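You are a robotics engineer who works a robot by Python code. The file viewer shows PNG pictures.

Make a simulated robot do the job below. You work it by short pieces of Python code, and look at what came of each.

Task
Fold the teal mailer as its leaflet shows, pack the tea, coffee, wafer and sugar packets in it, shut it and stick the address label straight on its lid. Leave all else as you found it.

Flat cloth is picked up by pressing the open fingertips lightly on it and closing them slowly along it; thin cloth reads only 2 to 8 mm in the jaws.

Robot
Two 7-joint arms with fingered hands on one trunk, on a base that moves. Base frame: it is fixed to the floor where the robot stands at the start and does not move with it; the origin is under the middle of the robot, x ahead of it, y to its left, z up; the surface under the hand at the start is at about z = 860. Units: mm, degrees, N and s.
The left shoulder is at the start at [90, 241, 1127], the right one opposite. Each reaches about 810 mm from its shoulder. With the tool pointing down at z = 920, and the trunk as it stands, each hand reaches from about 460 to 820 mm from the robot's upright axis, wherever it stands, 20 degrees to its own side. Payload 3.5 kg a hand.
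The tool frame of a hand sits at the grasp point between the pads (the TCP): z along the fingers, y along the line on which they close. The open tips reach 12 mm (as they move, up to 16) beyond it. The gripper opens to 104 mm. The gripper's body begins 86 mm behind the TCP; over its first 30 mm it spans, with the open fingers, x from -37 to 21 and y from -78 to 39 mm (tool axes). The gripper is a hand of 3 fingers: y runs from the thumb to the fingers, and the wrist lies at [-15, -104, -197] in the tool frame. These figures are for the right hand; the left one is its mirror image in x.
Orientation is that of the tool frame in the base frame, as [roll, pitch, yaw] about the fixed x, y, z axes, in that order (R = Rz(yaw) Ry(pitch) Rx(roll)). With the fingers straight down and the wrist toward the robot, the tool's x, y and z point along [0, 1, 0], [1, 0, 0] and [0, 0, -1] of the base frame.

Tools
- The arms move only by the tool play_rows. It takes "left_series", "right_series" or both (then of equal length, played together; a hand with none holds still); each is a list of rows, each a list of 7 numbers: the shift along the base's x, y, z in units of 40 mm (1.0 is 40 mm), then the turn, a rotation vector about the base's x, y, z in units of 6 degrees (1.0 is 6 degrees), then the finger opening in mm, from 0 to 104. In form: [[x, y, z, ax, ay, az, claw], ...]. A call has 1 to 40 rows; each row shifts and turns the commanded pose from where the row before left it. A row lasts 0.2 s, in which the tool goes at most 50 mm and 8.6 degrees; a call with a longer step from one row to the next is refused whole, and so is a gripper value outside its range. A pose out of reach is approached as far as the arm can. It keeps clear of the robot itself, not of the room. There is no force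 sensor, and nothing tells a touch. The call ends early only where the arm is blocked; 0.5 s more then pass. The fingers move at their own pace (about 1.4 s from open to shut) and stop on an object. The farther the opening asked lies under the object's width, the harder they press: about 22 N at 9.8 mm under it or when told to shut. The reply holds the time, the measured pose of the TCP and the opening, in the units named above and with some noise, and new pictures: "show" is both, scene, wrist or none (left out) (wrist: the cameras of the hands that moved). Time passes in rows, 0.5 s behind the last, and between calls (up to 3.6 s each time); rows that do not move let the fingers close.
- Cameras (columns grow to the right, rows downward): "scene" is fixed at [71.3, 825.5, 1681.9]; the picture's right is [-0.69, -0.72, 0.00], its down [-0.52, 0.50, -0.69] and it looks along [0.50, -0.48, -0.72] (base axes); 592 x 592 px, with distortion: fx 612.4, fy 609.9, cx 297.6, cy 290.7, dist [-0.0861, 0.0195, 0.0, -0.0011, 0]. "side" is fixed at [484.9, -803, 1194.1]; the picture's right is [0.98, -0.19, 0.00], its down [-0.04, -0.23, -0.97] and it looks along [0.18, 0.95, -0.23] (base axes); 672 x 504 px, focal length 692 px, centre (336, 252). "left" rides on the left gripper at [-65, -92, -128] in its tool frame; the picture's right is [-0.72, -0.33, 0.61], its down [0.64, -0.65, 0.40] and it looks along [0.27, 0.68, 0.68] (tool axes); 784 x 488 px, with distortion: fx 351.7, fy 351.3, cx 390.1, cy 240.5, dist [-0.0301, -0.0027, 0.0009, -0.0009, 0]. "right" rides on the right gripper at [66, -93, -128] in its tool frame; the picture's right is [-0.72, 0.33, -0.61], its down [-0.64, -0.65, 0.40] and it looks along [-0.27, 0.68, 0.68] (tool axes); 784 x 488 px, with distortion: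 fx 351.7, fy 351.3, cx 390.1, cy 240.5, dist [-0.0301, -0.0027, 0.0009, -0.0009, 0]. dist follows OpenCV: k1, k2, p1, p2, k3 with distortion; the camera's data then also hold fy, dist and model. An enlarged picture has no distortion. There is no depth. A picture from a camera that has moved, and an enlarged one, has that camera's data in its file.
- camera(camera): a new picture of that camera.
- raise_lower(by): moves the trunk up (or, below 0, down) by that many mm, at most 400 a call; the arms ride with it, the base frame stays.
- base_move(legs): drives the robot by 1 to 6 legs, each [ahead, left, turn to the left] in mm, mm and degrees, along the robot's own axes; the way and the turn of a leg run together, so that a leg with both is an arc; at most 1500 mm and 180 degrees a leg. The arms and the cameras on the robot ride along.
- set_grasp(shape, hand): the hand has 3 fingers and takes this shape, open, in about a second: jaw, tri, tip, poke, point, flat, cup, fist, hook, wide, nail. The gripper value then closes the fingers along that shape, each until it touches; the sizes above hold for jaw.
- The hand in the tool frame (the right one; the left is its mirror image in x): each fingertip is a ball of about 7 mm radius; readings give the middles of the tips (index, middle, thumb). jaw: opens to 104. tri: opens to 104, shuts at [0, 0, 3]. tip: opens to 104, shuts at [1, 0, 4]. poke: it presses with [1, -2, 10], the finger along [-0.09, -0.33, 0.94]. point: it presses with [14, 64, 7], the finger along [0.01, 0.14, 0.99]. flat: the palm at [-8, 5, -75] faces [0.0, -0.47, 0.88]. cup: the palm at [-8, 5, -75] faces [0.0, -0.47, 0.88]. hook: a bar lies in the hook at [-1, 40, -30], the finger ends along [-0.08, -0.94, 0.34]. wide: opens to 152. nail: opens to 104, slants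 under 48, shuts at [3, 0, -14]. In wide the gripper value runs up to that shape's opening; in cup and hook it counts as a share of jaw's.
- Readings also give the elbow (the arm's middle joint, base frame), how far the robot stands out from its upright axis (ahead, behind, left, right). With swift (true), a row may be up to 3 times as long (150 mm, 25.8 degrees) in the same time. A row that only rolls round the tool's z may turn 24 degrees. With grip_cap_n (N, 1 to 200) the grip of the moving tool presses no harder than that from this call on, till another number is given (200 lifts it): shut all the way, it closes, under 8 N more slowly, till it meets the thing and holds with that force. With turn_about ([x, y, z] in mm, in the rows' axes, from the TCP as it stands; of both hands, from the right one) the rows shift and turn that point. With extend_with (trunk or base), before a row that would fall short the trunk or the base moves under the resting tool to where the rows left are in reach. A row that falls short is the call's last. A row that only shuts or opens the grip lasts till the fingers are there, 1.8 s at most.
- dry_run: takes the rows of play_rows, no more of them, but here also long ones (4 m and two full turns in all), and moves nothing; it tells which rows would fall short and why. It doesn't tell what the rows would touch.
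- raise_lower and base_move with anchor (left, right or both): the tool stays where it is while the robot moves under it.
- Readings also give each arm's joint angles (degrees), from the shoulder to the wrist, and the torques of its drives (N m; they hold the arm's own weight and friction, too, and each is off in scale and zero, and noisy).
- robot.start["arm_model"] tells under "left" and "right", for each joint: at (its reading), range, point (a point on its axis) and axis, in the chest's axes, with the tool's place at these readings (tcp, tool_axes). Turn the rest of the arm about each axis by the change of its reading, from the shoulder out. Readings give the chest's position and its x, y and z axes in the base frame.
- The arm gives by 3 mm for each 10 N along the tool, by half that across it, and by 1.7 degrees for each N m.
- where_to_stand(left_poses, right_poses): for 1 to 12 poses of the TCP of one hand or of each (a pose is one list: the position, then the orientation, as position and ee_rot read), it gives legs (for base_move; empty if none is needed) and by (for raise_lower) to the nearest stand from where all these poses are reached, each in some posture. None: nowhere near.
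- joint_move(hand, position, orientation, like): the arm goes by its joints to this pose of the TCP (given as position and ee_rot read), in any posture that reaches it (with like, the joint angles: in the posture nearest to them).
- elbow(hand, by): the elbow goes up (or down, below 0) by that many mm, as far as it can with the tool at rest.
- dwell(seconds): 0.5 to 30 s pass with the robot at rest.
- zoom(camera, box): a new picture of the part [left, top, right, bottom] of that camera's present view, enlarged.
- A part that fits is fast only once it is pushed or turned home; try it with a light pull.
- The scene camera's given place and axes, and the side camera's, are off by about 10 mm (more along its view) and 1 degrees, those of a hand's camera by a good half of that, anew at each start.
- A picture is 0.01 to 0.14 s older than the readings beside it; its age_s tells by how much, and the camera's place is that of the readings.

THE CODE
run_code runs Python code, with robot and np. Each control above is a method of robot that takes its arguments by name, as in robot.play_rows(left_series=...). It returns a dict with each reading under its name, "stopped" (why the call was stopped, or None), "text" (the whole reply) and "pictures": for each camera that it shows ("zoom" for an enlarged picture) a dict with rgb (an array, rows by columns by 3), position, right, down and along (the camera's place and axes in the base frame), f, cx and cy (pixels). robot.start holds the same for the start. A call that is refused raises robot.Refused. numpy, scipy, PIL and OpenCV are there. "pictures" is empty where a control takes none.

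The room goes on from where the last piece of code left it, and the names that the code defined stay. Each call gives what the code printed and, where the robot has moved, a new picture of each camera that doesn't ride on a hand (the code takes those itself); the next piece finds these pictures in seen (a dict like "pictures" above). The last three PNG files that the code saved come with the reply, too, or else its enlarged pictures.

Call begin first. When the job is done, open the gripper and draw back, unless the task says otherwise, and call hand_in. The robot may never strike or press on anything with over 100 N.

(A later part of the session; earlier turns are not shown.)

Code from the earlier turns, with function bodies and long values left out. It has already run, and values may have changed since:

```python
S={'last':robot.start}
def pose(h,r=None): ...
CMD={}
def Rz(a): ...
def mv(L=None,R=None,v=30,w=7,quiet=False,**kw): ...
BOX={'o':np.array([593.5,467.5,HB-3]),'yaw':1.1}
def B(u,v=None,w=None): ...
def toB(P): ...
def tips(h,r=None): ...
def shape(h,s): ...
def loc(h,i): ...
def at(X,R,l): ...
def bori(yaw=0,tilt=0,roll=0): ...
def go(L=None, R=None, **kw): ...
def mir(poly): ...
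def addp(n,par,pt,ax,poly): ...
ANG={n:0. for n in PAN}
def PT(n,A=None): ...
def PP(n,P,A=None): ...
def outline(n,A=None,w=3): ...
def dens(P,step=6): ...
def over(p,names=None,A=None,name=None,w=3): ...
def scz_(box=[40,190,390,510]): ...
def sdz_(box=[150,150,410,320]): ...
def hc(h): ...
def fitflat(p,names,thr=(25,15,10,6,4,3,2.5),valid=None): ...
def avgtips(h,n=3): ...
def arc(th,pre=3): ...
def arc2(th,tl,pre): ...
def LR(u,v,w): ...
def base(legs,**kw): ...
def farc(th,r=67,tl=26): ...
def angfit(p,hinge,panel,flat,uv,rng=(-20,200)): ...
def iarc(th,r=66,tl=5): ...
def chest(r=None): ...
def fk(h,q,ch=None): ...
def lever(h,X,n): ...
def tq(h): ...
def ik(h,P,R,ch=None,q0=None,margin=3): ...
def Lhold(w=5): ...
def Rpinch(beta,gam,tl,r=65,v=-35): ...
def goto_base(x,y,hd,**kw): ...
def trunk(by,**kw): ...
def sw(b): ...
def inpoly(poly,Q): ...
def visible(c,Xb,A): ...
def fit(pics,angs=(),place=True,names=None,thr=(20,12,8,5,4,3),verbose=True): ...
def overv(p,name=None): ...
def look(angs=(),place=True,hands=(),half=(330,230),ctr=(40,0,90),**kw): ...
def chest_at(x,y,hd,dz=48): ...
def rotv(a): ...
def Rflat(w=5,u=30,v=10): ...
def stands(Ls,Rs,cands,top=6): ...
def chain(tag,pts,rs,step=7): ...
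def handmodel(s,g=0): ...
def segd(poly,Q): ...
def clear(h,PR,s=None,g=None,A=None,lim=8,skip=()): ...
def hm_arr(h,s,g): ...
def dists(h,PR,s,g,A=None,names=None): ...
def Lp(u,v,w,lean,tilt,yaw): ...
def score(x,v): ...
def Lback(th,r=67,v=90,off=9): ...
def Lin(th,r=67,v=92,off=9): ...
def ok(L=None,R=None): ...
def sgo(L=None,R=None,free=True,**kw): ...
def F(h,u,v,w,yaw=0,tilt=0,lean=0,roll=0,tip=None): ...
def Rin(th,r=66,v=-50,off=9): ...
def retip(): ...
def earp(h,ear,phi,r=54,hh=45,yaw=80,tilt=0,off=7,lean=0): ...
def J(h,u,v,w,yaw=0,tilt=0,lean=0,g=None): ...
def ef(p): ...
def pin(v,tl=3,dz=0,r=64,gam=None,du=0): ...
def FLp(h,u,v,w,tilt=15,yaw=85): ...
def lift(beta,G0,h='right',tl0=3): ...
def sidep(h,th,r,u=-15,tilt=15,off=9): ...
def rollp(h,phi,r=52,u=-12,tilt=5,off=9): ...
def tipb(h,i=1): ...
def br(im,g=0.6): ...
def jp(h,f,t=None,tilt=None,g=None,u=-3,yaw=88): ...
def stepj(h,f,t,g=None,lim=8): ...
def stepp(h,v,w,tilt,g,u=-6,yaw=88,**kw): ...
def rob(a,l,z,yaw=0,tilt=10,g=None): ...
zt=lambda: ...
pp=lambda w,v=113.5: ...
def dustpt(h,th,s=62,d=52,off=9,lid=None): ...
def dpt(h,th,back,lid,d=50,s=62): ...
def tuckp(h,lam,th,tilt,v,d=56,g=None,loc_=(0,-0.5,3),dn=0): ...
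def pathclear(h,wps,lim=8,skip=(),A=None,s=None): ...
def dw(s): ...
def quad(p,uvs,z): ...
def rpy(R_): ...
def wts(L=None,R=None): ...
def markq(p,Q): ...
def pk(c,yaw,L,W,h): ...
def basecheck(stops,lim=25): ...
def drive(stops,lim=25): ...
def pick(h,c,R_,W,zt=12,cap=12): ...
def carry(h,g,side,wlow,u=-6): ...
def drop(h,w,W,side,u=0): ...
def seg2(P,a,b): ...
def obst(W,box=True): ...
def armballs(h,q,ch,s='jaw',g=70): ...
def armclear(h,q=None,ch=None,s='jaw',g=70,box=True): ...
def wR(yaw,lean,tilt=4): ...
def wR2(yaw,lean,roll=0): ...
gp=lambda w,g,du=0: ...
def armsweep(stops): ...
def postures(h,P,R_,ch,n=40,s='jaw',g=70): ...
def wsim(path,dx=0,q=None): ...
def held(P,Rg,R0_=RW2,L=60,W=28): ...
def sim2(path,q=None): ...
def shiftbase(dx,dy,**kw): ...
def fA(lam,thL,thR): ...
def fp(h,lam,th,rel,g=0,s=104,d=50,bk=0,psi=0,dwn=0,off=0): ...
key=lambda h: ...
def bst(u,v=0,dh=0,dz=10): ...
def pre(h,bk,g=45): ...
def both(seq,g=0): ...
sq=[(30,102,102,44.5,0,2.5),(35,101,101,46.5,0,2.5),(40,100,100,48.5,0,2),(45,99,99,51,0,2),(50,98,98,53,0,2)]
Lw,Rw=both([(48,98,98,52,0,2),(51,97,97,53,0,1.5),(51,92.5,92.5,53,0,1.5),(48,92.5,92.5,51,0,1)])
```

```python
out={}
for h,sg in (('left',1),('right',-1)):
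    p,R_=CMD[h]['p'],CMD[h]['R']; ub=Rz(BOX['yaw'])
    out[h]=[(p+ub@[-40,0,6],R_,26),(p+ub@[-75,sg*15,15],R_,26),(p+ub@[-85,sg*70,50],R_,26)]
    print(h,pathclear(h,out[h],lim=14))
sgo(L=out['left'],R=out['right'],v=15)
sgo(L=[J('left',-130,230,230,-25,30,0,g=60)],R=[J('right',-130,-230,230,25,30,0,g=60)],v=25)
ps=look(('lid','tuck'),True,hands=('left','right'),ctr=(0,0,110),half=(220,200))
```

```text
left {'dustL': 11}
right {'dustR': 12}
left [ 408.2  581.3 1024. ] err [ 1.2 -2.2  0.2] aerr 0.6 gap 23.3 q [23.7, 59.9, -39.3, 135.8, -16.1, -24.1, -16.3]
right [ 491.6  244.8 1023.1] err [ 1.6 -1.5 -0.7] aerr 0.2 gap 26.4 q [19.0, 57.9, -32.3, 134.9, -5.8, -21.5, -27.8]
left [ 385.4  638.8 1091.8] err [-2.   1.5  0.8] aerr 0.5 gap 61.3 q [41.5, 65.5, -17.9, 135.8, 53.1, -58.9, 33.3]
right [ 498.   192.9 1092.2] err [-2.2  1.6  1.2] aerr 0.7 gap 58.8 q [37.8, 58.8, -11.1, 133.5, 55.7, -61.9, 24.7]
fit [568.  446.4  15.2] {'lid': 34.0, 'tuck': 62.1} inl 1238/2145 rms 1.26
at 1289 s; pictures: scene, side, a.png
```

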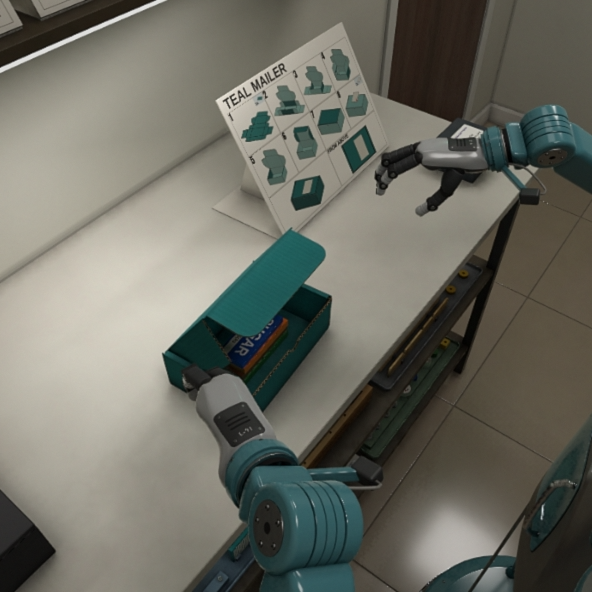

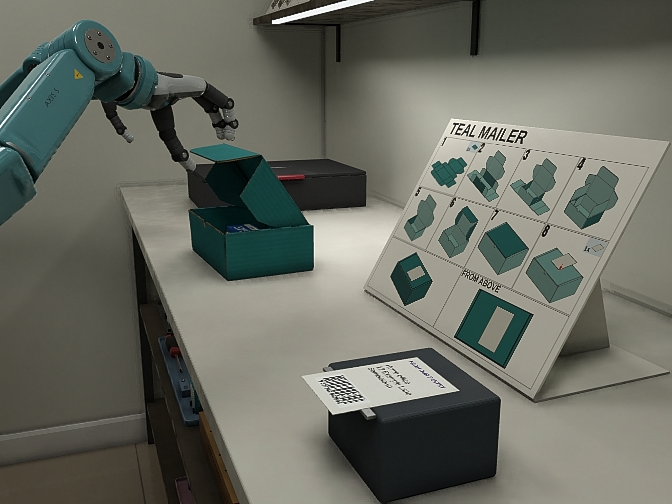

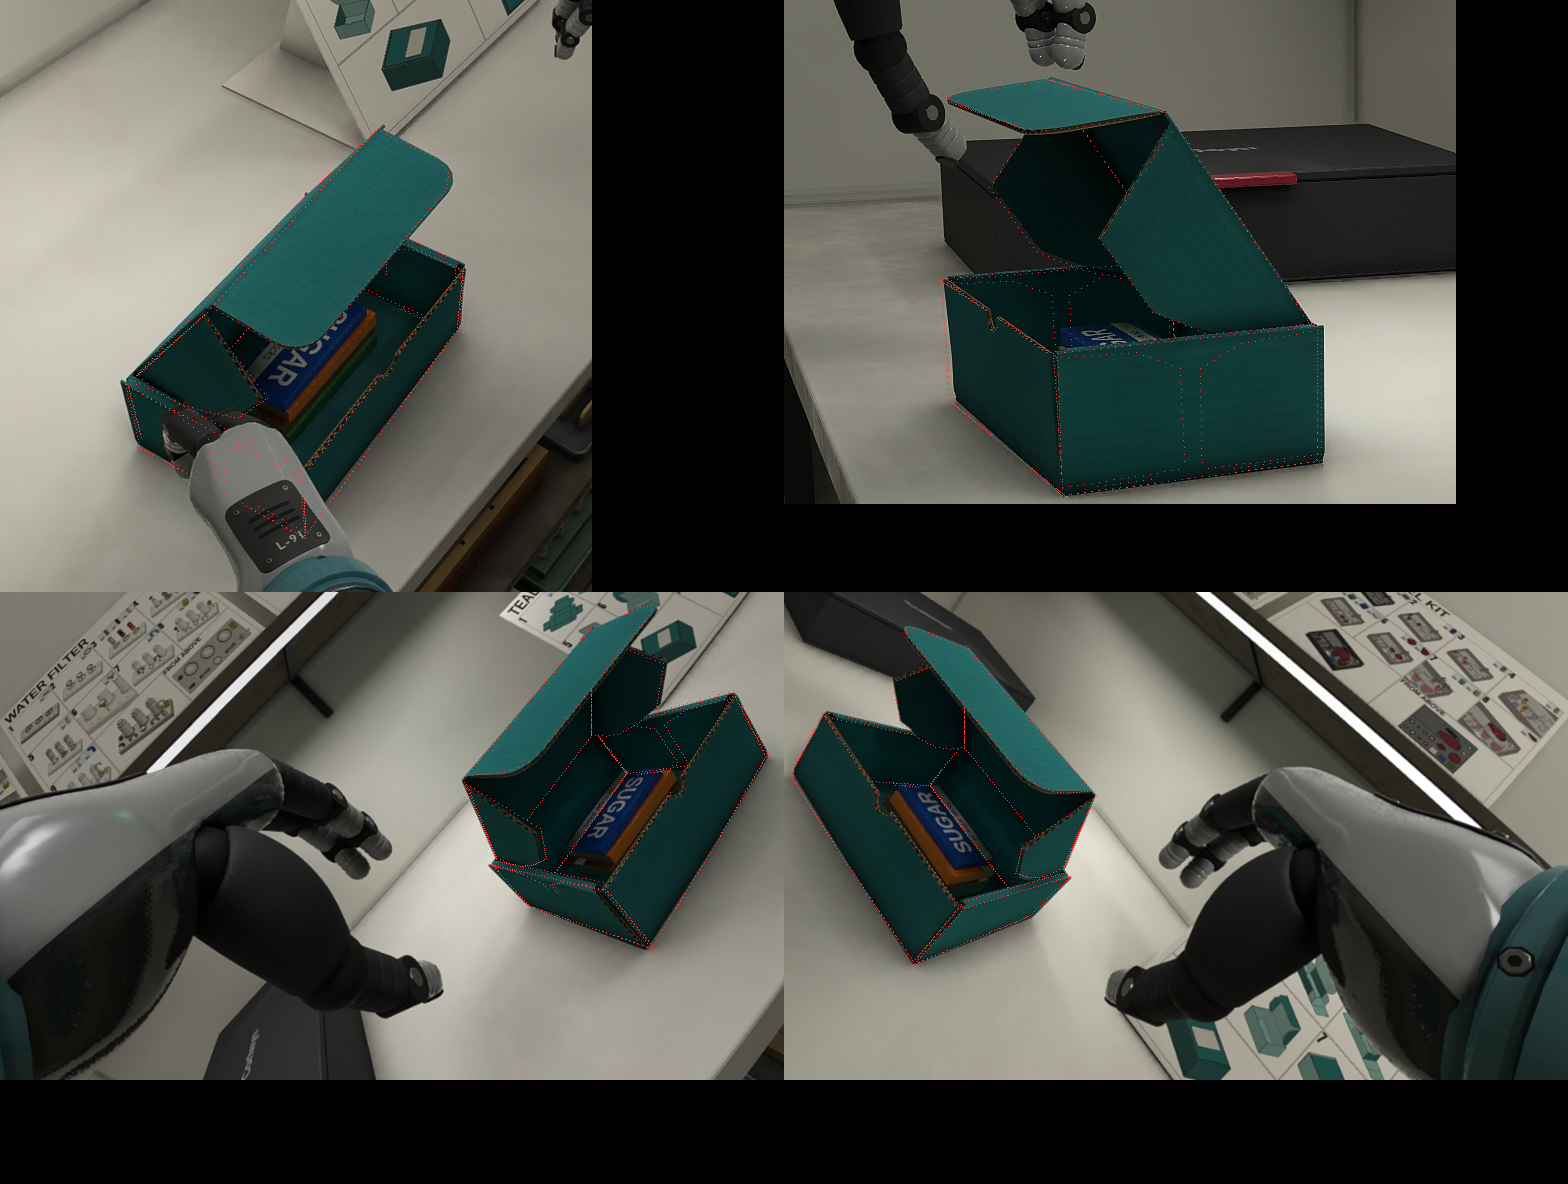

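```python
BOX['yaw']=14.6
def tA(lam,th):
    A=dict(ANG); A['lid']=lam+90-ANG['back']; A['tuck']=th; return A
def tp(lam,th,tilt,v=8,dt=42,sq=0,toff=0,foff=0,verbose=False):
    A=tA(lam,th); T=PP('tuck',[304.5+dt,v,1.5-8.7-toff],A); Rl,tl=PT('lid',A); R_=bori(0,tilt); Rb=Rz(-BOX['yaw'])@R_; y=Rb[:,1]
    Tl=(T-tl)@Rl; yl=y@Rl; L_=(1.5-8.5-foff-Tl[2])/yl[2]; g=L_-14; sf=(Tl+yl*L_)[0]-155.5
    if verbose: print('g %.1f sf %.1f'%(g,sf),'thumb',T.round(0))
    return (B(T+y*(7.5+g/2)-Rb[:,2]*3),R_,max(0,min(104,g-sq)))
def bk(u=86,v=35,w=50,lean=10,g=104,yaw=-90,tilt=0): return J('left',u,v,w,yaw,tilt,lean,g)
for x_ in ((55,62,-5,45),(55,62,0,50),(55,75,5,48),(55,90,15,45),(55,106,22,44),(62,106,28,44),(68,104,34,42),(72,102,38,38)):
    P=tp(*x_[:3],dt=x_[3],verbose=True); print(x_,clear('right',P[:2],g=P[2],A=tA(*x_[:2]),lim=6))
for ln in (0,8,15):
    P=bk(lean=ln); print(ln,clear('left',P[:2],g=104,lim=15))
Ls=[bk(100,60,130,8)[:2],bk(lean=8)[:2]]; Rs=[J('right',-45,8,205,0,-5)[:2]]+[tp(*x_[:3],dt=x_[3])[:2] for x_ in ((55,62,-5,45),(55,106,22,44),(72,102,38,38))]
stands(Ls,Rs,[bst(u,v,dh,dz) for u in (-430,-470,-510) for v in (0,80,160) for dh in (-30,-15,0) for dz in (50,110)],top=8)
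```

```text
g 74.3 sf 101.3 thumb [-89.   8. 153.]
(55, 62, -5, 45) Mtip-lid:-1 Itip-lid:-1 Ttip-tuck:0 idx-lid:5
g 70.7 sf 110.8 thumb [-94.   8. 151.]
(55, 62, 0, 50) Mtip-lid:-1 Itip-lid:-1 Ttip-tuck:0 idx-lid:5
g 67.9 sf 107.1 thumb [-88.   8. 142.]
(55, 75, 5, 48) Mtip-lid:-1 Itip-lid:-1 Ttip-tuck:0 idx-lid:4
g 55.8 sf 112.8 thumb [-78.   8. 134.]
(55, 90, 15, 45) Mtip-lid:-1 Itip-lid:-1 Ttip-tuck:0 idx-lid:3
g 49.4 sf 110.7 thumb [-68.   8. 127.]
(55, 106, 22, 44) Mtip-lid:-1 Itip-lid:-1 Ttip-tuck:-1 idx-lid:2
g 50.2 sf 109.4 thumb [-72.   8. 109.]
(62, 106, 28, 44) Mtip-lid:-1 Itip-lid:-1 Ttip-tuck:-1 idx-lid:3
g 47.9 sf 112.6 thumb [-76.   8.  96.]
(68, 104, 34, 42) Mtip-lid:-1 Itip-lid:-1 Ttip-tuck:-1 idx-lid:3
g 43.3 sf 117.6 thumb [-78.   8.  90.]
(72, 102, 38, 38) Mtip-lid:-1 Itip-lid:-1 Ttip-tuck:-1 Ttip-front:1 idx-lid:3
0 idx-back:-9 idx-lid:-8 Itip-back:-5 thumb-back:-2 thumb-lid:-2 Ttip-back:0 cam-lid:2 cam-dustL:3 mid-back:12 Mtip-back:12 palm-lid:12 mid-lid:13 thumb-dustL:13 Ttip-inL:13 Ttip-ebL:14 thumb-inL:15
8 Itip-back:-6 idx-back:-5 idx-lid:-4 Ttip-back:0 thumb-back:1 thumb-lid:2 Mtip-back:11 mid-back:13 Ttip-inL:13 cam-lid:14 Ttip-ebL:14
15 Itip-back:-6 idx-back:-4 idx-lid:-1 Ttip-back:0 thumb-back:2 thumb-lid:5 Mtip-back:11 Ttip-inL:12 mid-back:13 Ttip-ebL:14
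0 29 (34, 473, -15, 110)
0 28 (113, 328, -15, 110)
0 28 (54, 395, -15, 110)
0 24 (73, 483, -15, 110)
0 22 (113, 328, -15, 50)
0 22 (93, 405, -15, 110)
0 21 (54, 395, -15, 50)
0 21 (34, 473, -15, 50)
    ('l', [69.0, 34.0, -49.0, 64.0, 89.0, -78.0, -39.0], [421.0, 774.0, 1142.0])
    ('l', [63.0, 29.0, -51.0, 59.0, 86.0, -70.0, -43.0], [413.0, 752.0, 1109.0])
    ('r', [80.0, -0.0, -66.0, 88.0, 48.0, -91.0, 47.0], [313.0, 178.0, 1173.0])
    ('r', [75.0, 1.0, -70.0, 88.0, 44.0, -86.0, 47.0], [305.0, 174.0, 1145.0])
    ('r', [66.0, 11.0, -78.0, 107.0, 12.0, -73.0, 62.0], [270.0, 129.0, 1096.0])
    ('r', [54.0, 17.0, -84.0, 111.0, -19.0, -64.0, 74.0], [224.0, 111.0, 1045.0])
at 1289 s; pictures: none, as the robot has not moved
```

```python
for yw in (-90,-93,-87):
    P=bk(88,35,56,20,104,yw); print(yw,clear('left',P[:2],g=104,lim=8))
trunk(57)
st=[(-47,303,-15),(54,395,-15)]; print(basecheck(st),armsweep(st))
```

```text
-90 Itip-back:-4 idx-back:-2 Ttip-back:1 idx-lid:2 thumb-back:4
-93 Itip-back:-7 idx-back:-4 idx-lid:0 Ttip-back:4 thumb-back:7
-87 Itip-back:-1 Ttip-back:-1 thumb-back:1 idx-back:1 idx-lid:4 thumb-lid:5
trunk [-10.2, 310.5, 1242.3] None
{} {'lbox': (53, 'Ttip')}
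at 1291 s; pictures: scene, side
```

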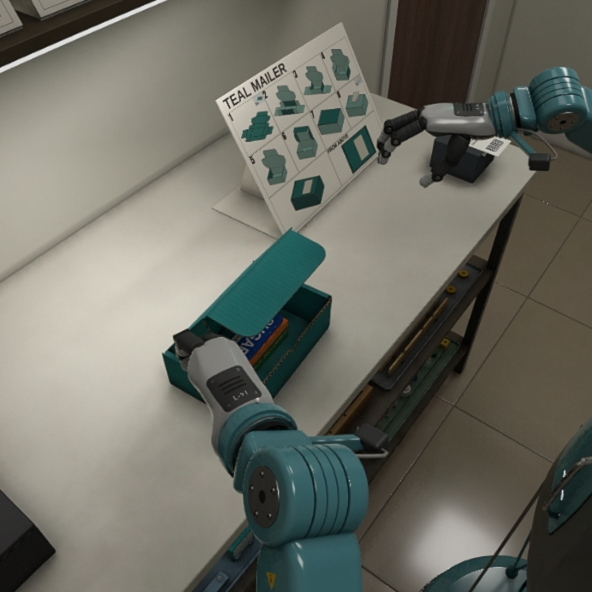

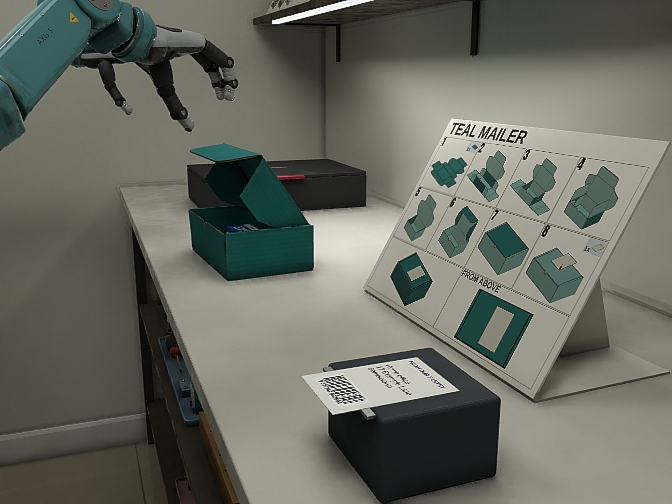

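```python
sgo(L=[J('left',-130,300,300,-25,15,0,g=104)],v=30,quiet=True)
drive(st); print(np.round(toB(np.array([pose('left')[0],pose('right')[0]]))))
Lw=[J('left',60,130,260,-70,0,10,g=104),bk(120,60,160,18,104,-87),bk(99,35,56,18,104,-87)]
print(pathclear('left',Lw,lim=20)); sgo(L=Lw,v=25); print(armclear('left',g=104))
ps=look((),True,hands=('left',),ctr=(0,0,110),half=(260,230))
```

```text
base [-47.4, 301.0, -14.8] None
base [53.6, 394.5, -14.6] None
[[  68.   96.  302.]
 [-182. -369.  287.]]
{'back': 10, 'lid': 14, 'dustL': 18, 'sideL': 19, 'ebL': 19, 'inL': 19}
left [653.3 504.2 918.1] err [-1.7 -1.1  1.1] aerr 0.1 gap 98.9 q [58.5, 33.1, -36.5, 55.1, 86.3, -83.7, -46.7]
{'board': (232, 'mid'), 'strut': (312, 'mid'), 'foot': (238, 'mid'), 'wall': (284, 'wr'), 'shelf': (219, 'wr'), 'box': (9, 'Ttip'), 'table': (115, 'arm')}
fit [567.4 446.6  15.4] {} inl 685/1135 rms 1.17
at 1299 s; pictures: scene, side, a.png
```

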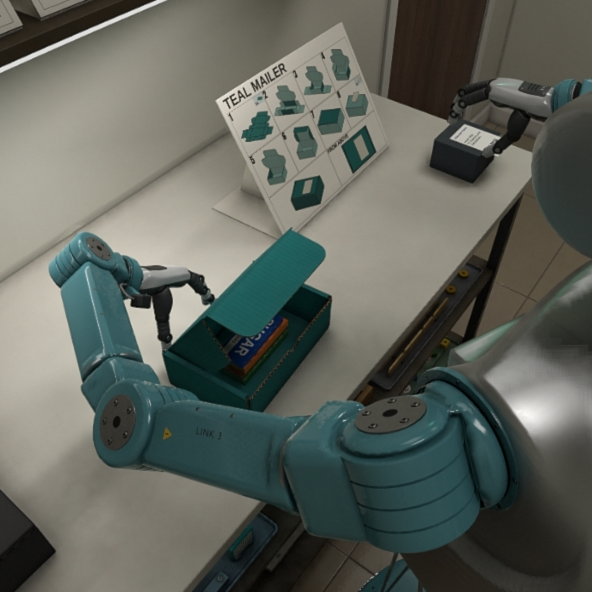

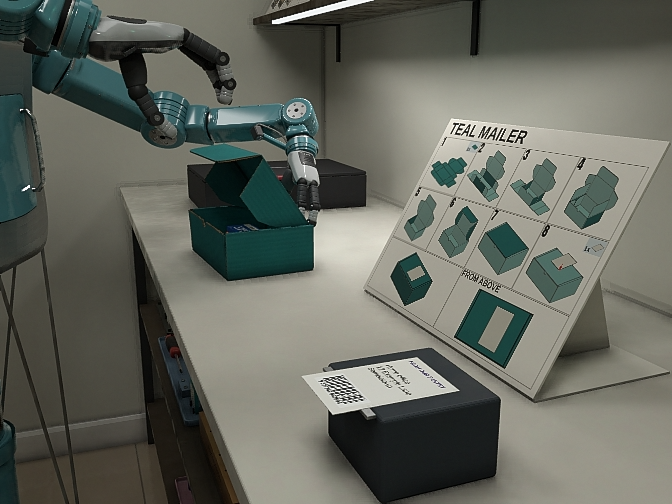

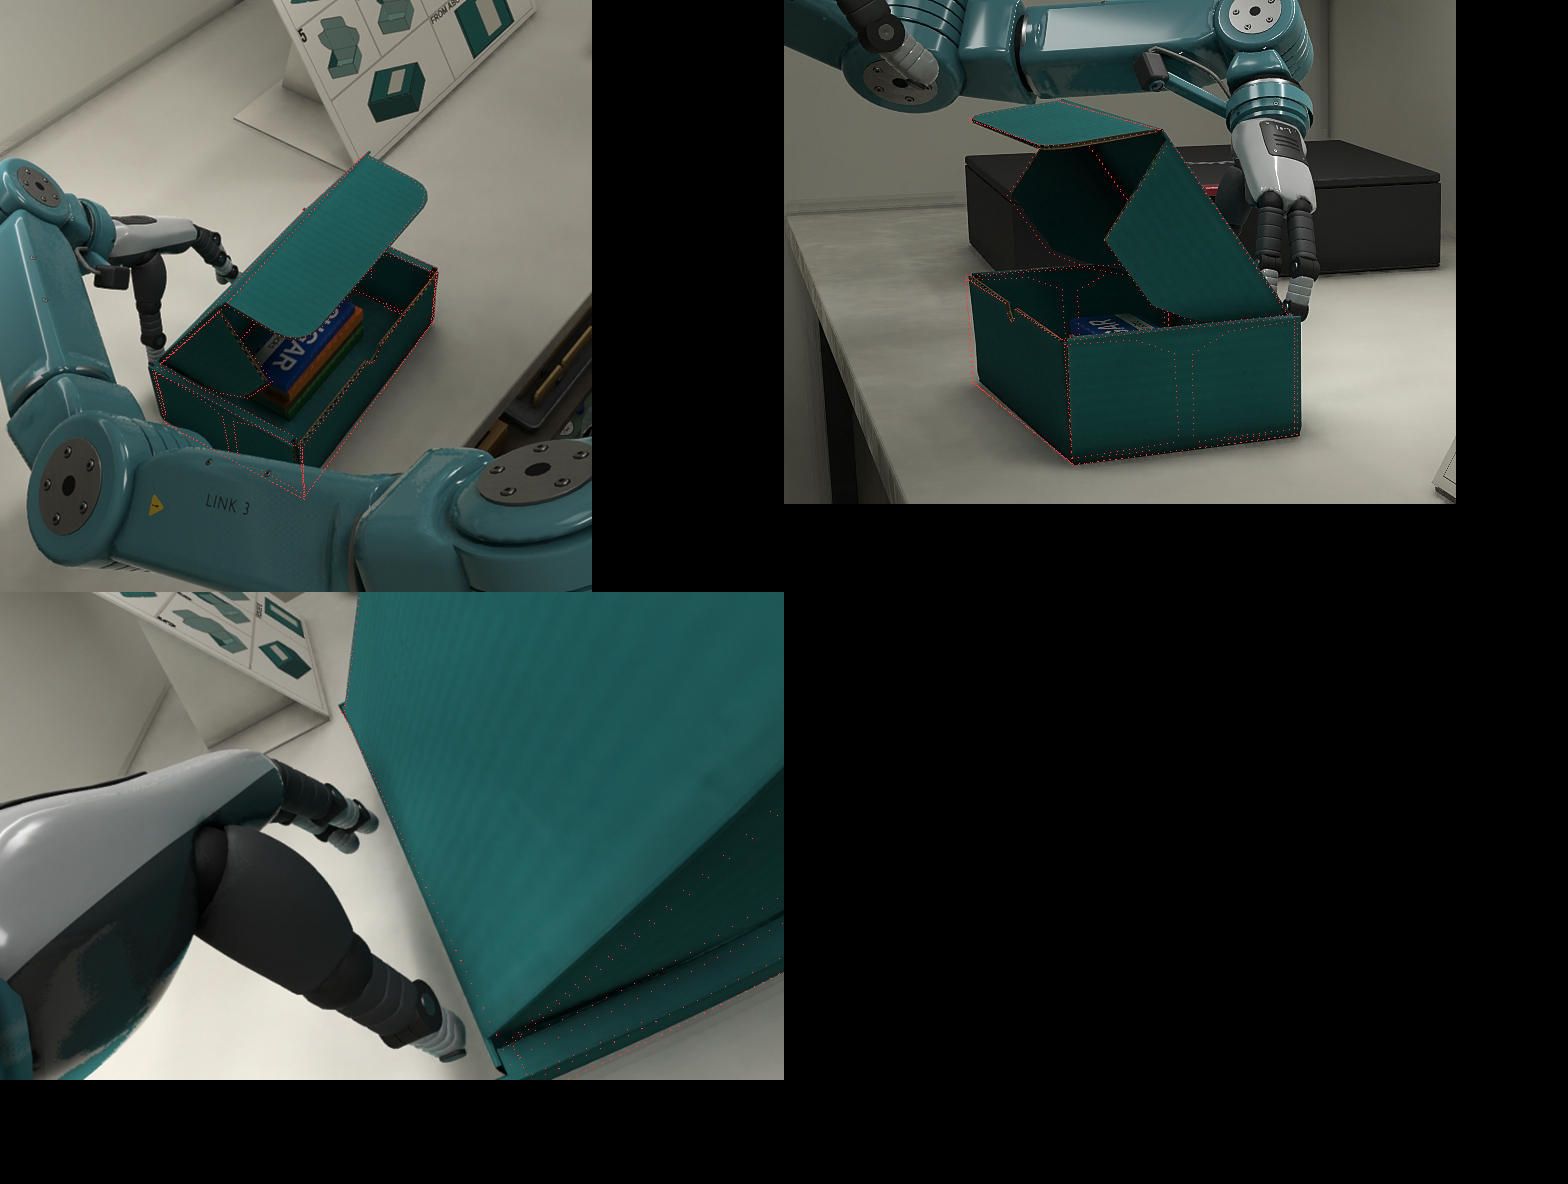

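```python
BOX['yaw']=14.2; BOX['o'][:2]=[568.8,446.4]
sgo(L=[bk(89,35,56,18,104,-87)],v=6)
def tq(lam,tilt,g=104,sf=118,v=2,foff=0):
    A=tA(lam,ANG['tuck']); Fb=PP('lid',[155.5+sf,v,1.5-8.5-foff],A); R_=bori(0,tilt)
    return (at(B(Fb),R_,[0,6.5+g/2,3.8]),R_,g)
def tc(lam,th,dt=48,sf=118,v=2,sq=0,toff=0,foff=0):
    A=tA(lam,th); T=PP('tuck',[304.5+dt,v,1.5-8.7-toff],A); Fb=PP('lid',[155.5+sf,v,1.5-8.5-foff],A); c_=Fb-T
    tilt=np.degrees(np.arctan2(c_[2],c_[0])); g=np.linalg.norm(c_)-14; R_=bori(0,tilt)
    return (at(B((T+Fb)/2),R_,[0,-0.5,3.3]),R_,g-sq)
Rw=[J('right',-110,-150,290,10,5,0,g=104),tq(34,-3,sf=122,foff=0)]
P=tq(34,-3,sf=122); up=(P[0]+[0,0,45]+Rz(BOX['yaw'])@[6,0,0],P[1],104); near=(P[0]+[0,0,5]+Rz(BOX['yaw'])@[3,0,0],P[1],104)
Rw=[Rw[0],(up[0]+Rz(BOX['yaw'])@[0,-40,20],up[1],104),up,near]
print(pathclear('right',Rw,lim=12))
for l in (34,45,55): P=tq(l,-3,sf=122); print(l,clear('right',P[:2],g=104,A=tA(l,62),lim=12))
sgo(R=Rw[:3],v=25,quiet=True); sgo(R=Rw[3:],v=10)
ps=look((),False,hands=('left','right'),ctr=(0,0,110),half=(260,230))
```

```text
left [646.7 502.  916.1] err [ 0.2 -0.2 -0.9] aerr 0.2 gap 98.9 q [57.2, 33.6, -36.3, 57.6, 86.4, -83.5, -45.7]
{'lid': 4, 'tuck': 9}
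34 Itip-lid:-1 Mtip-lid:0 idx-lid:2 idx-tuck:5 mid-lid:7 thumb-tuck:11
45 Mtip-lid:0 Itip-lid:0 idx-lid:4 mid-lid:8 idx-tuck:9
55 Mtip-lid:0 Itip-lid:0 idx-lid:5 mid-lid:8
right [ 530.7  439.9 1059. ] err [ 0.8  1.3 -0.3] aerr 0.3 gap 99.3 q [97.4, -7.5, -88.0, 84.2, 60.6, -77.0, 66.1]
at 1306 s; pictures: scene, side, a.png
```

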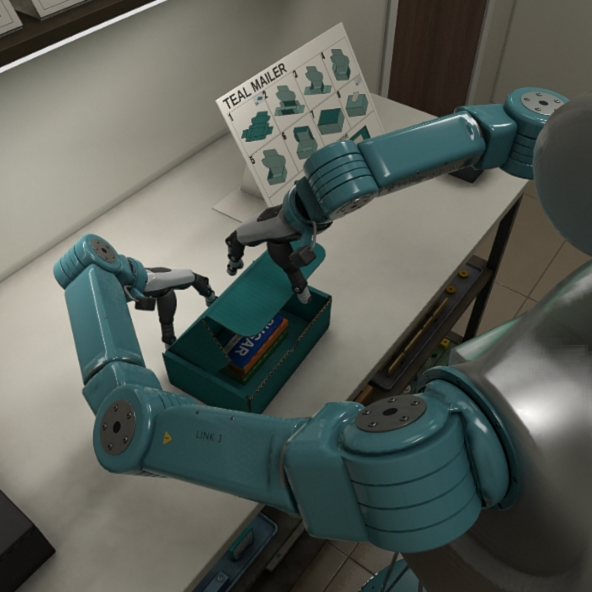

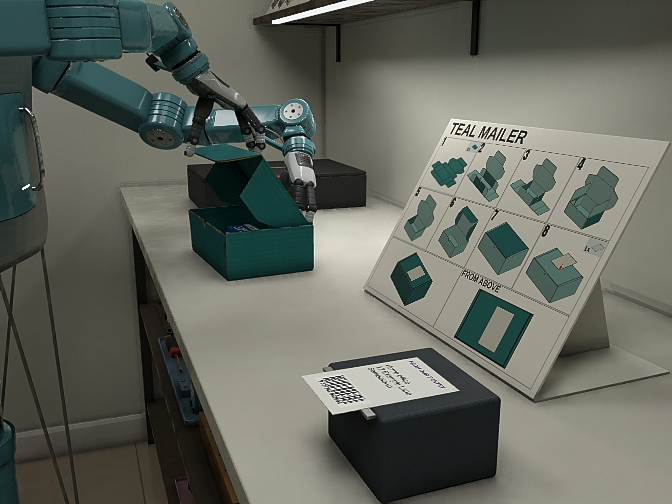

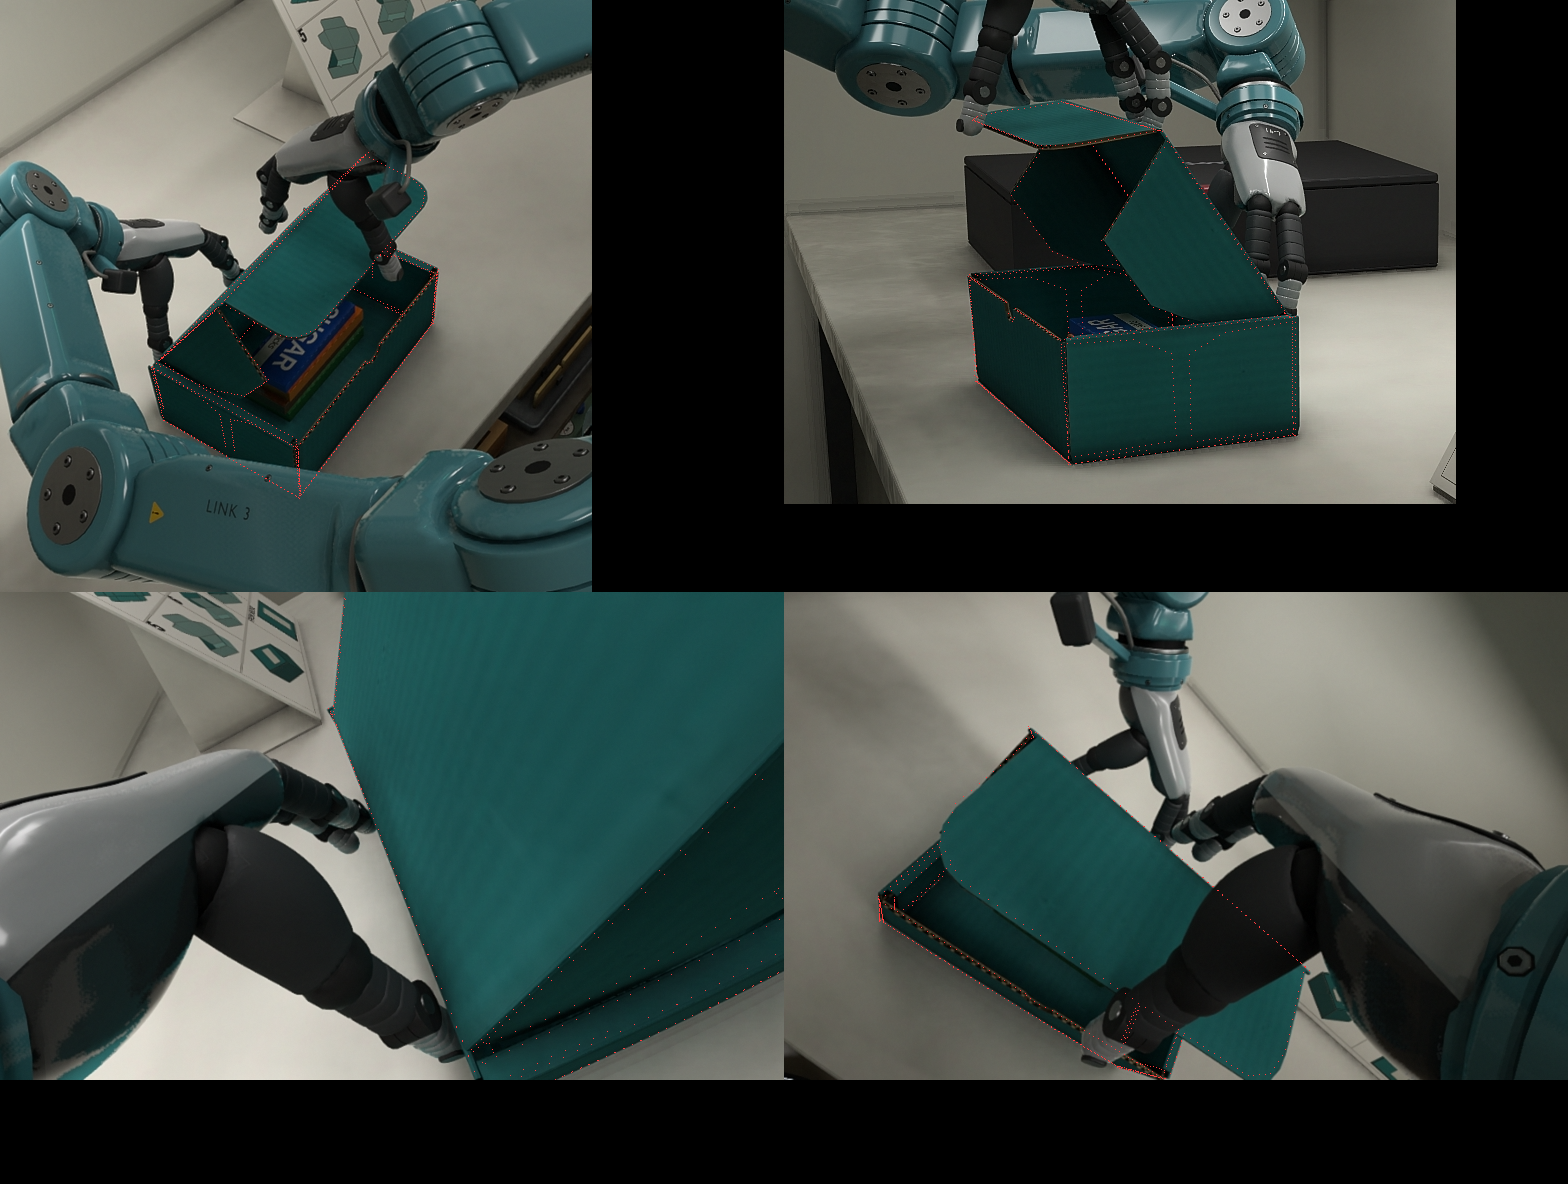

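```python
Rw=[tq(l,t_,sf=s_) for l,t_,s_ in ((34,-3,122),(38,-3,120),(43,-2,119),(48,0,118),(53,1,118))]
sgo(R=Rw,v=5,grip_cap_n=40)
ANG['lid']=52
ps=look(('lid','tuck'),True,hands=('left','right'),ctr=(0,0,110),half=(260,200)); print(np.round(toB(tips('right')),1).tolist())
```

```text
right [ 498.1  430.1 1023.7] err [-1.5 -0.8  1.6] aerr 0.4 gap 104.0 q [95.0, -3.3, -93.5, 97.2, 52.0, -76.2, 77.0]
fit [569.6 445.4  13.5] {'lid': 52.0, 'tuck': 58.6} inl 599/1050 rms 1.20
[[-13.3, 8.9, 160.6], [-13.9, -8.7, 159.2], [-132.9, 0.9, 160.2]]
at 1309 s; pictures: scene, side, a.png
```

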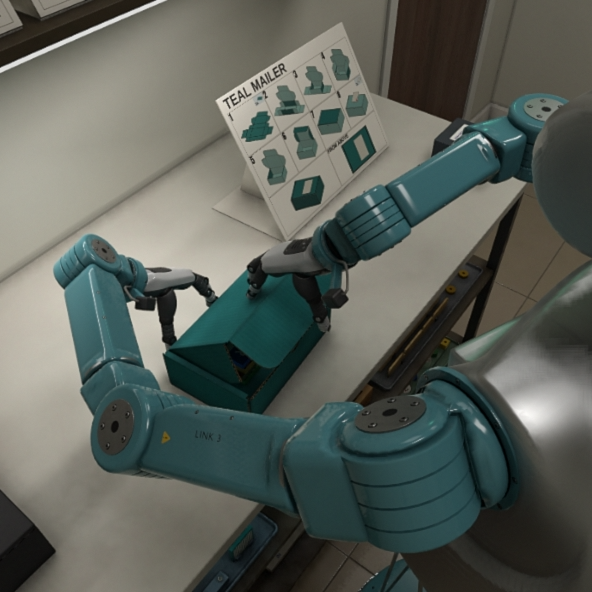

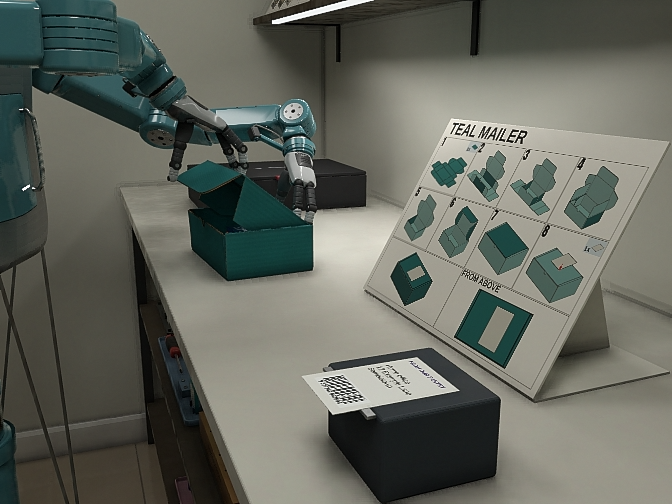

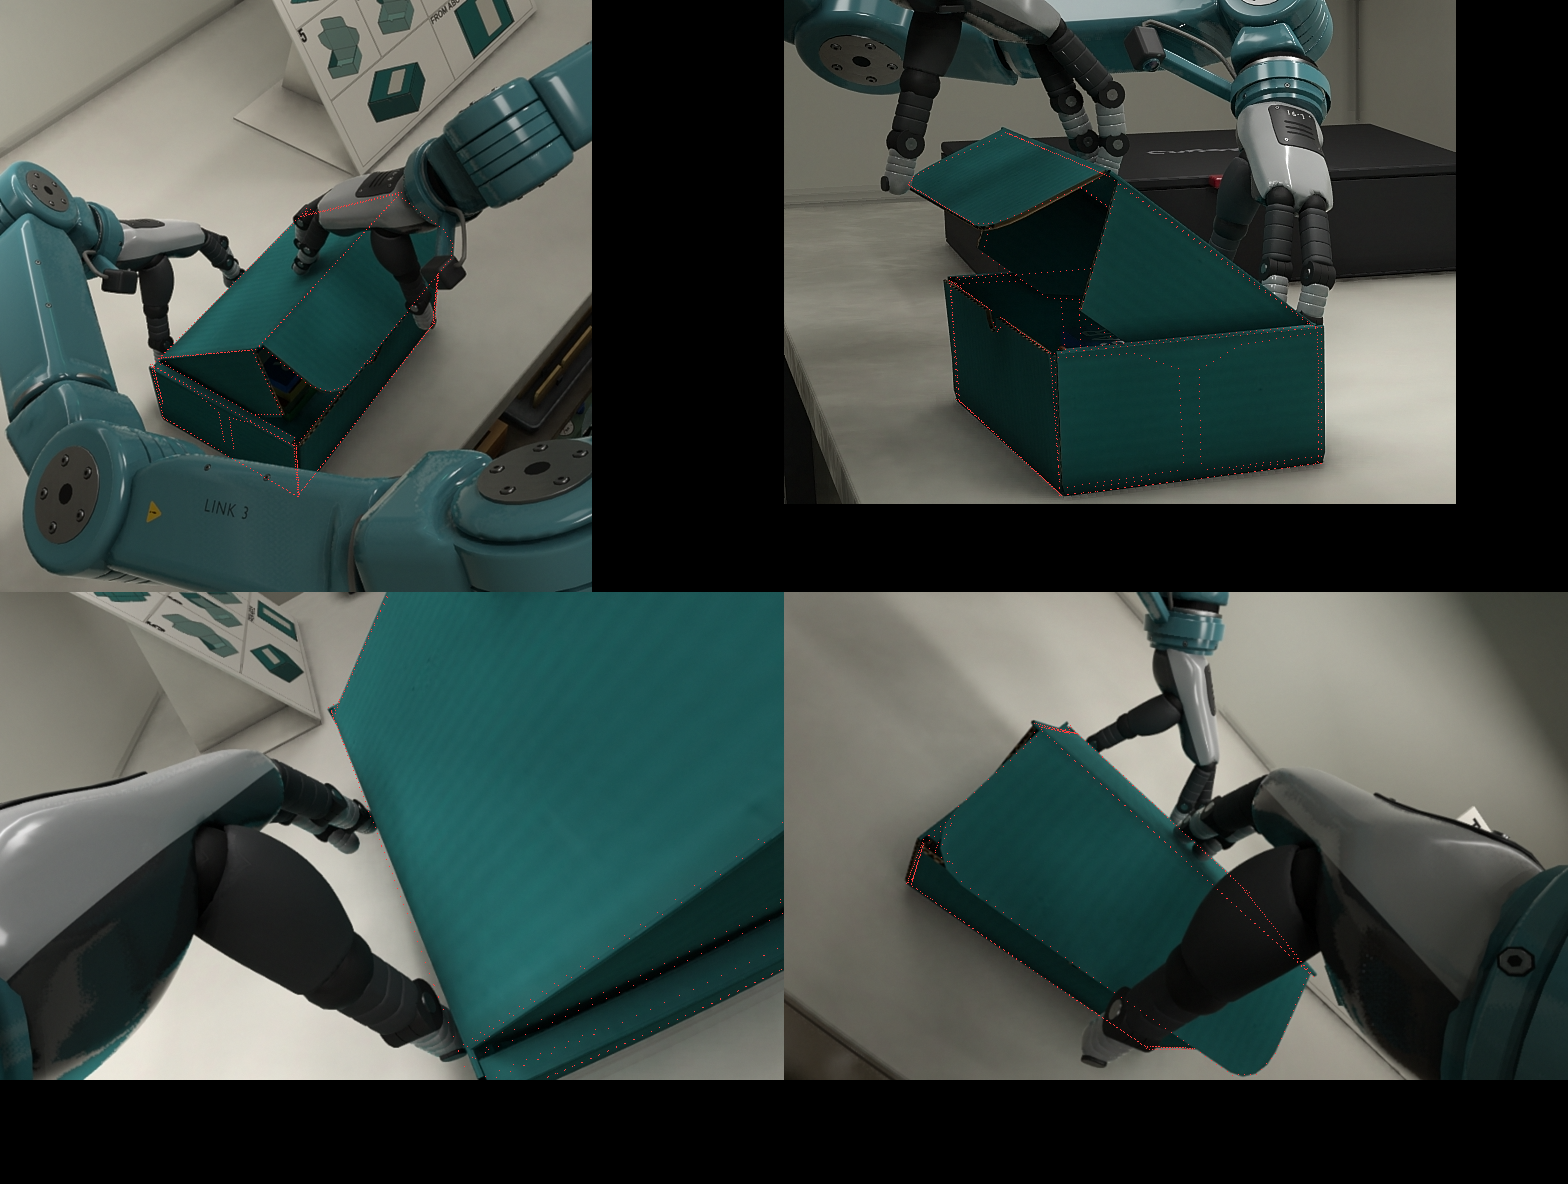

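```python
ANG['tuck']=61; BOX['yaw']=13.8
P1=tc(53,61,dt=50,toff=1); tl1=np.degrees(np.arcsin(P1[1][2,1])); print(P1[2],tl1)
Rw=[tq(53,1+(tl1-1)*k/8,104+(P1[2]-104)*k/8) for k in range(1,9)]
Rw+=[tc(53.5,th,dt=dt,sq=sq) for th,dt,sq in ((68,49.5,1),(76,49,2),(84,48,3))]
print([round(x[2],1) for x in Rw])
mv(R=Rw,v=12,w=7)
ANG['tuck']=82
ps=look(('lid','tuck'),True,hands=('left','right'),ctr=(0,0,110),half=(260,200)); print(np.round(toB(tips('right')),1).tolist())
```

```text
65.49671539961356 -0.28283248991376675
[np.float64(99.2), np.float64(94.4), np.float64(89.6), np.float64(84.7), np.float64(79.9), np.float64(75.1), np.float64(70.3), np.float64(65.5), np.float64(62.0), np.float64(58.4), np.float64(54.1)]
right [ 522.4  436.5 1014.9] err [-0.3  0.6  2. ] aerr 0.3 gap 87.4 q [84.7, -1.5, -92.2, 101.4, 28.5, -78.1, 79.8]
fit [571.6 445.4  14. ] {'lid': 49.8, 'tuck': 80.9} inl 611/1167 rms 1.16
[[-5.5, 8.9, 160.1], [-2.3, -7.6, 162.2], [-89.4, 3.7, 138.7]]
at 1312 s; pictures: scene, side, a.png
```

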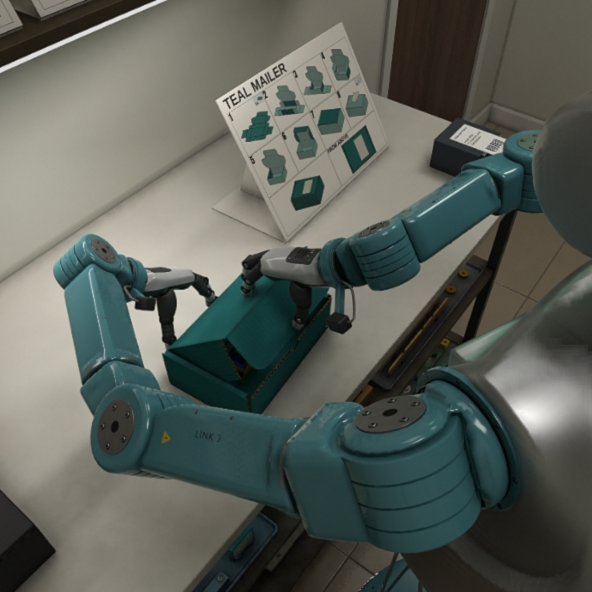

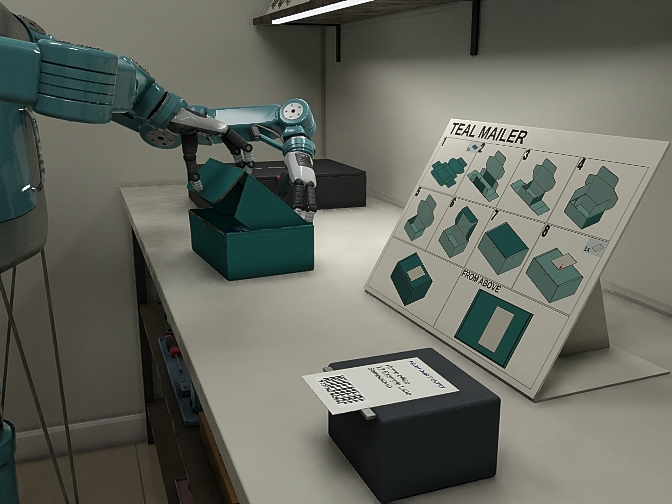

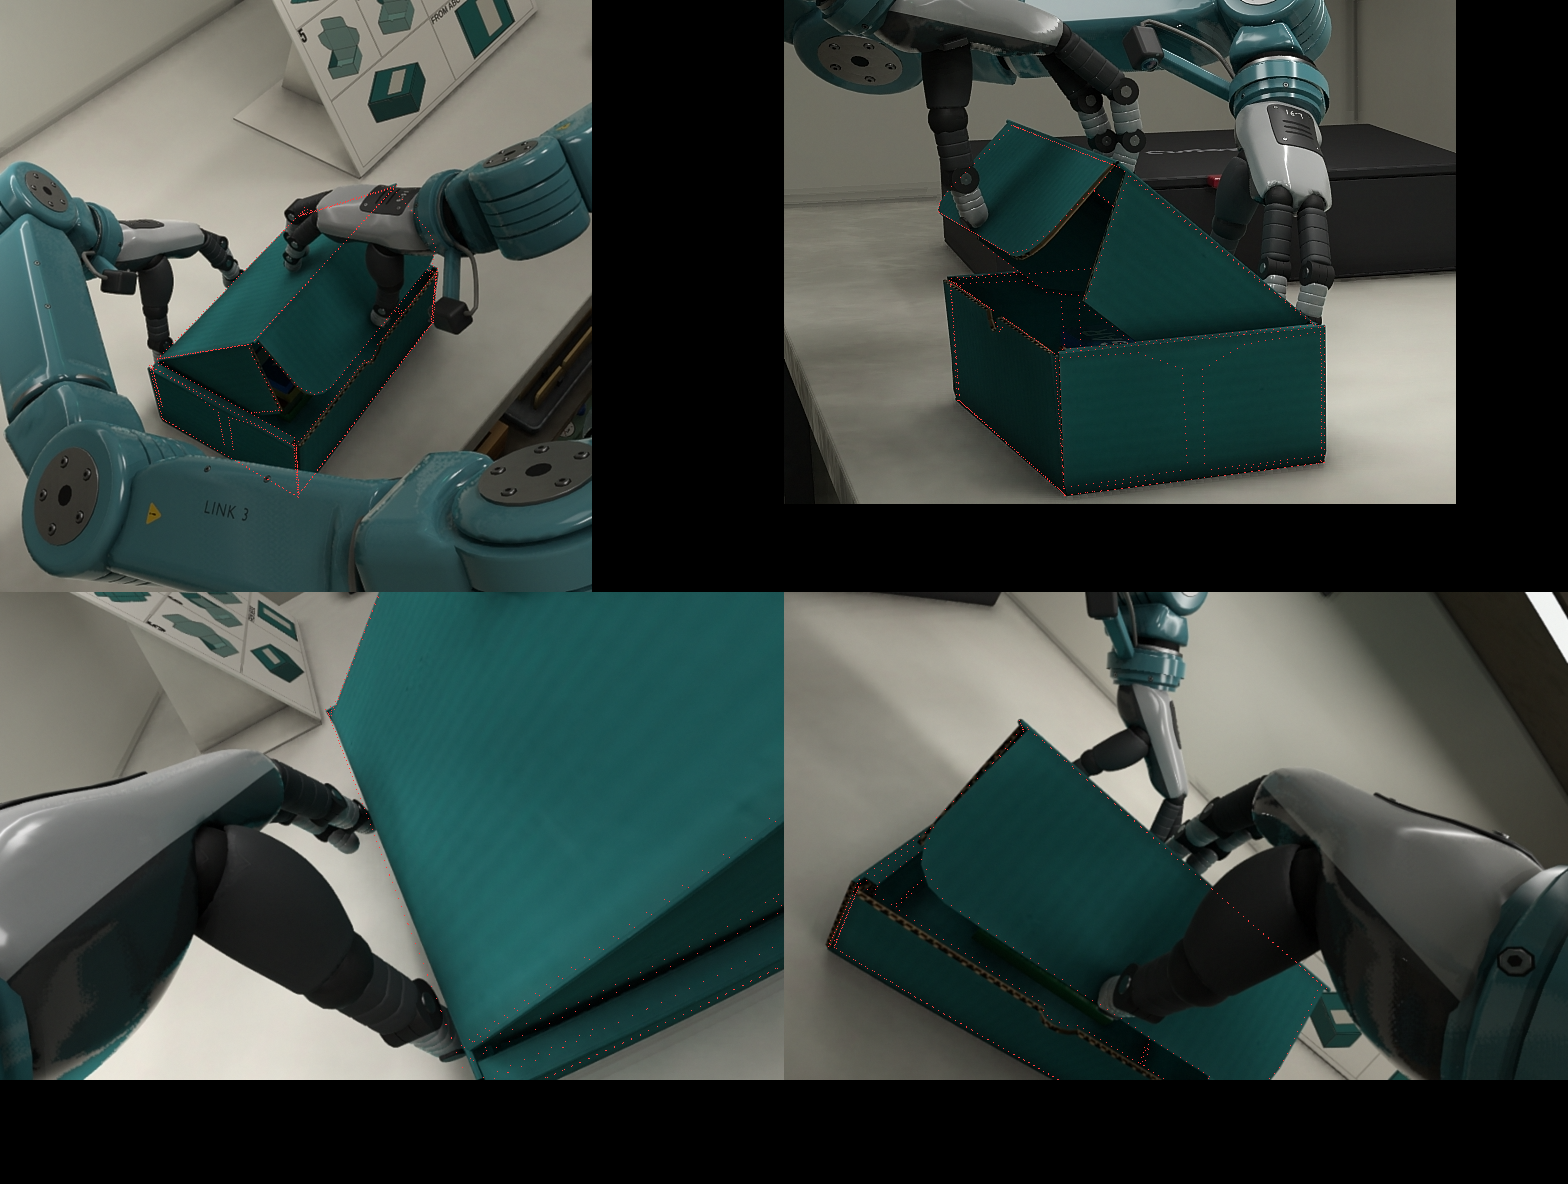

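```python
print(S['last']['right_fingertips'])
p,R_=CMD['right']['p'],CMD['right']['R']; ub=Rz(BOX['yaw'])
mv(R=[(p+ub@[-6,0,8],bori(0,5),CMD['right']['g']),(p+ub@[-4,0,22],bori(0,-2),CMD['right']['g']),(p+ub@[8,0,45],bori(0,-8),CMD['right']['g']),(p+ub@[16,0,75],bori(0,-12),CMD['right']['g'])],v=5)
mv(R=[(CMD['right']['p'],CMD['right']['R'],80)],quiet=True); mv(R=[(CMD['right']['p'],CMD['right']['R'],48)],quiet=True); dw(0.5); print(S['last']['right_fingertips'],S['last']['right_finger_gap'])
ANG.update(lid=37,tuck=62)
ps=look(('lid','tuck'),True,hands=('left','right'),ctr=(0,0,110),half=(260,200))
```

```text
[[5.6, 44.5, 5.0], [-10.9, 48.1, 3.8], [0.4, -42.1, 4.9]]
right [ 536.7  441.2 1088.6] err [-1.5  1.4  0.7] aerr 0.1 gap 53.9 q [101.8, -13.0, -85.3, 68.6, 74.5, -80.4, 53.9]
[[5.3, 30.7, 4.0], [-11.4, 30.8, 3.8], [0.2, -31.3, 2.8]] 47.4
fit [570.1 446.3  14.1] {'lid': 42.3, 'tuck': 61.9} inl 785/1149 rms 1.32
at 1318 s; pictures: scene, side, a.png
```

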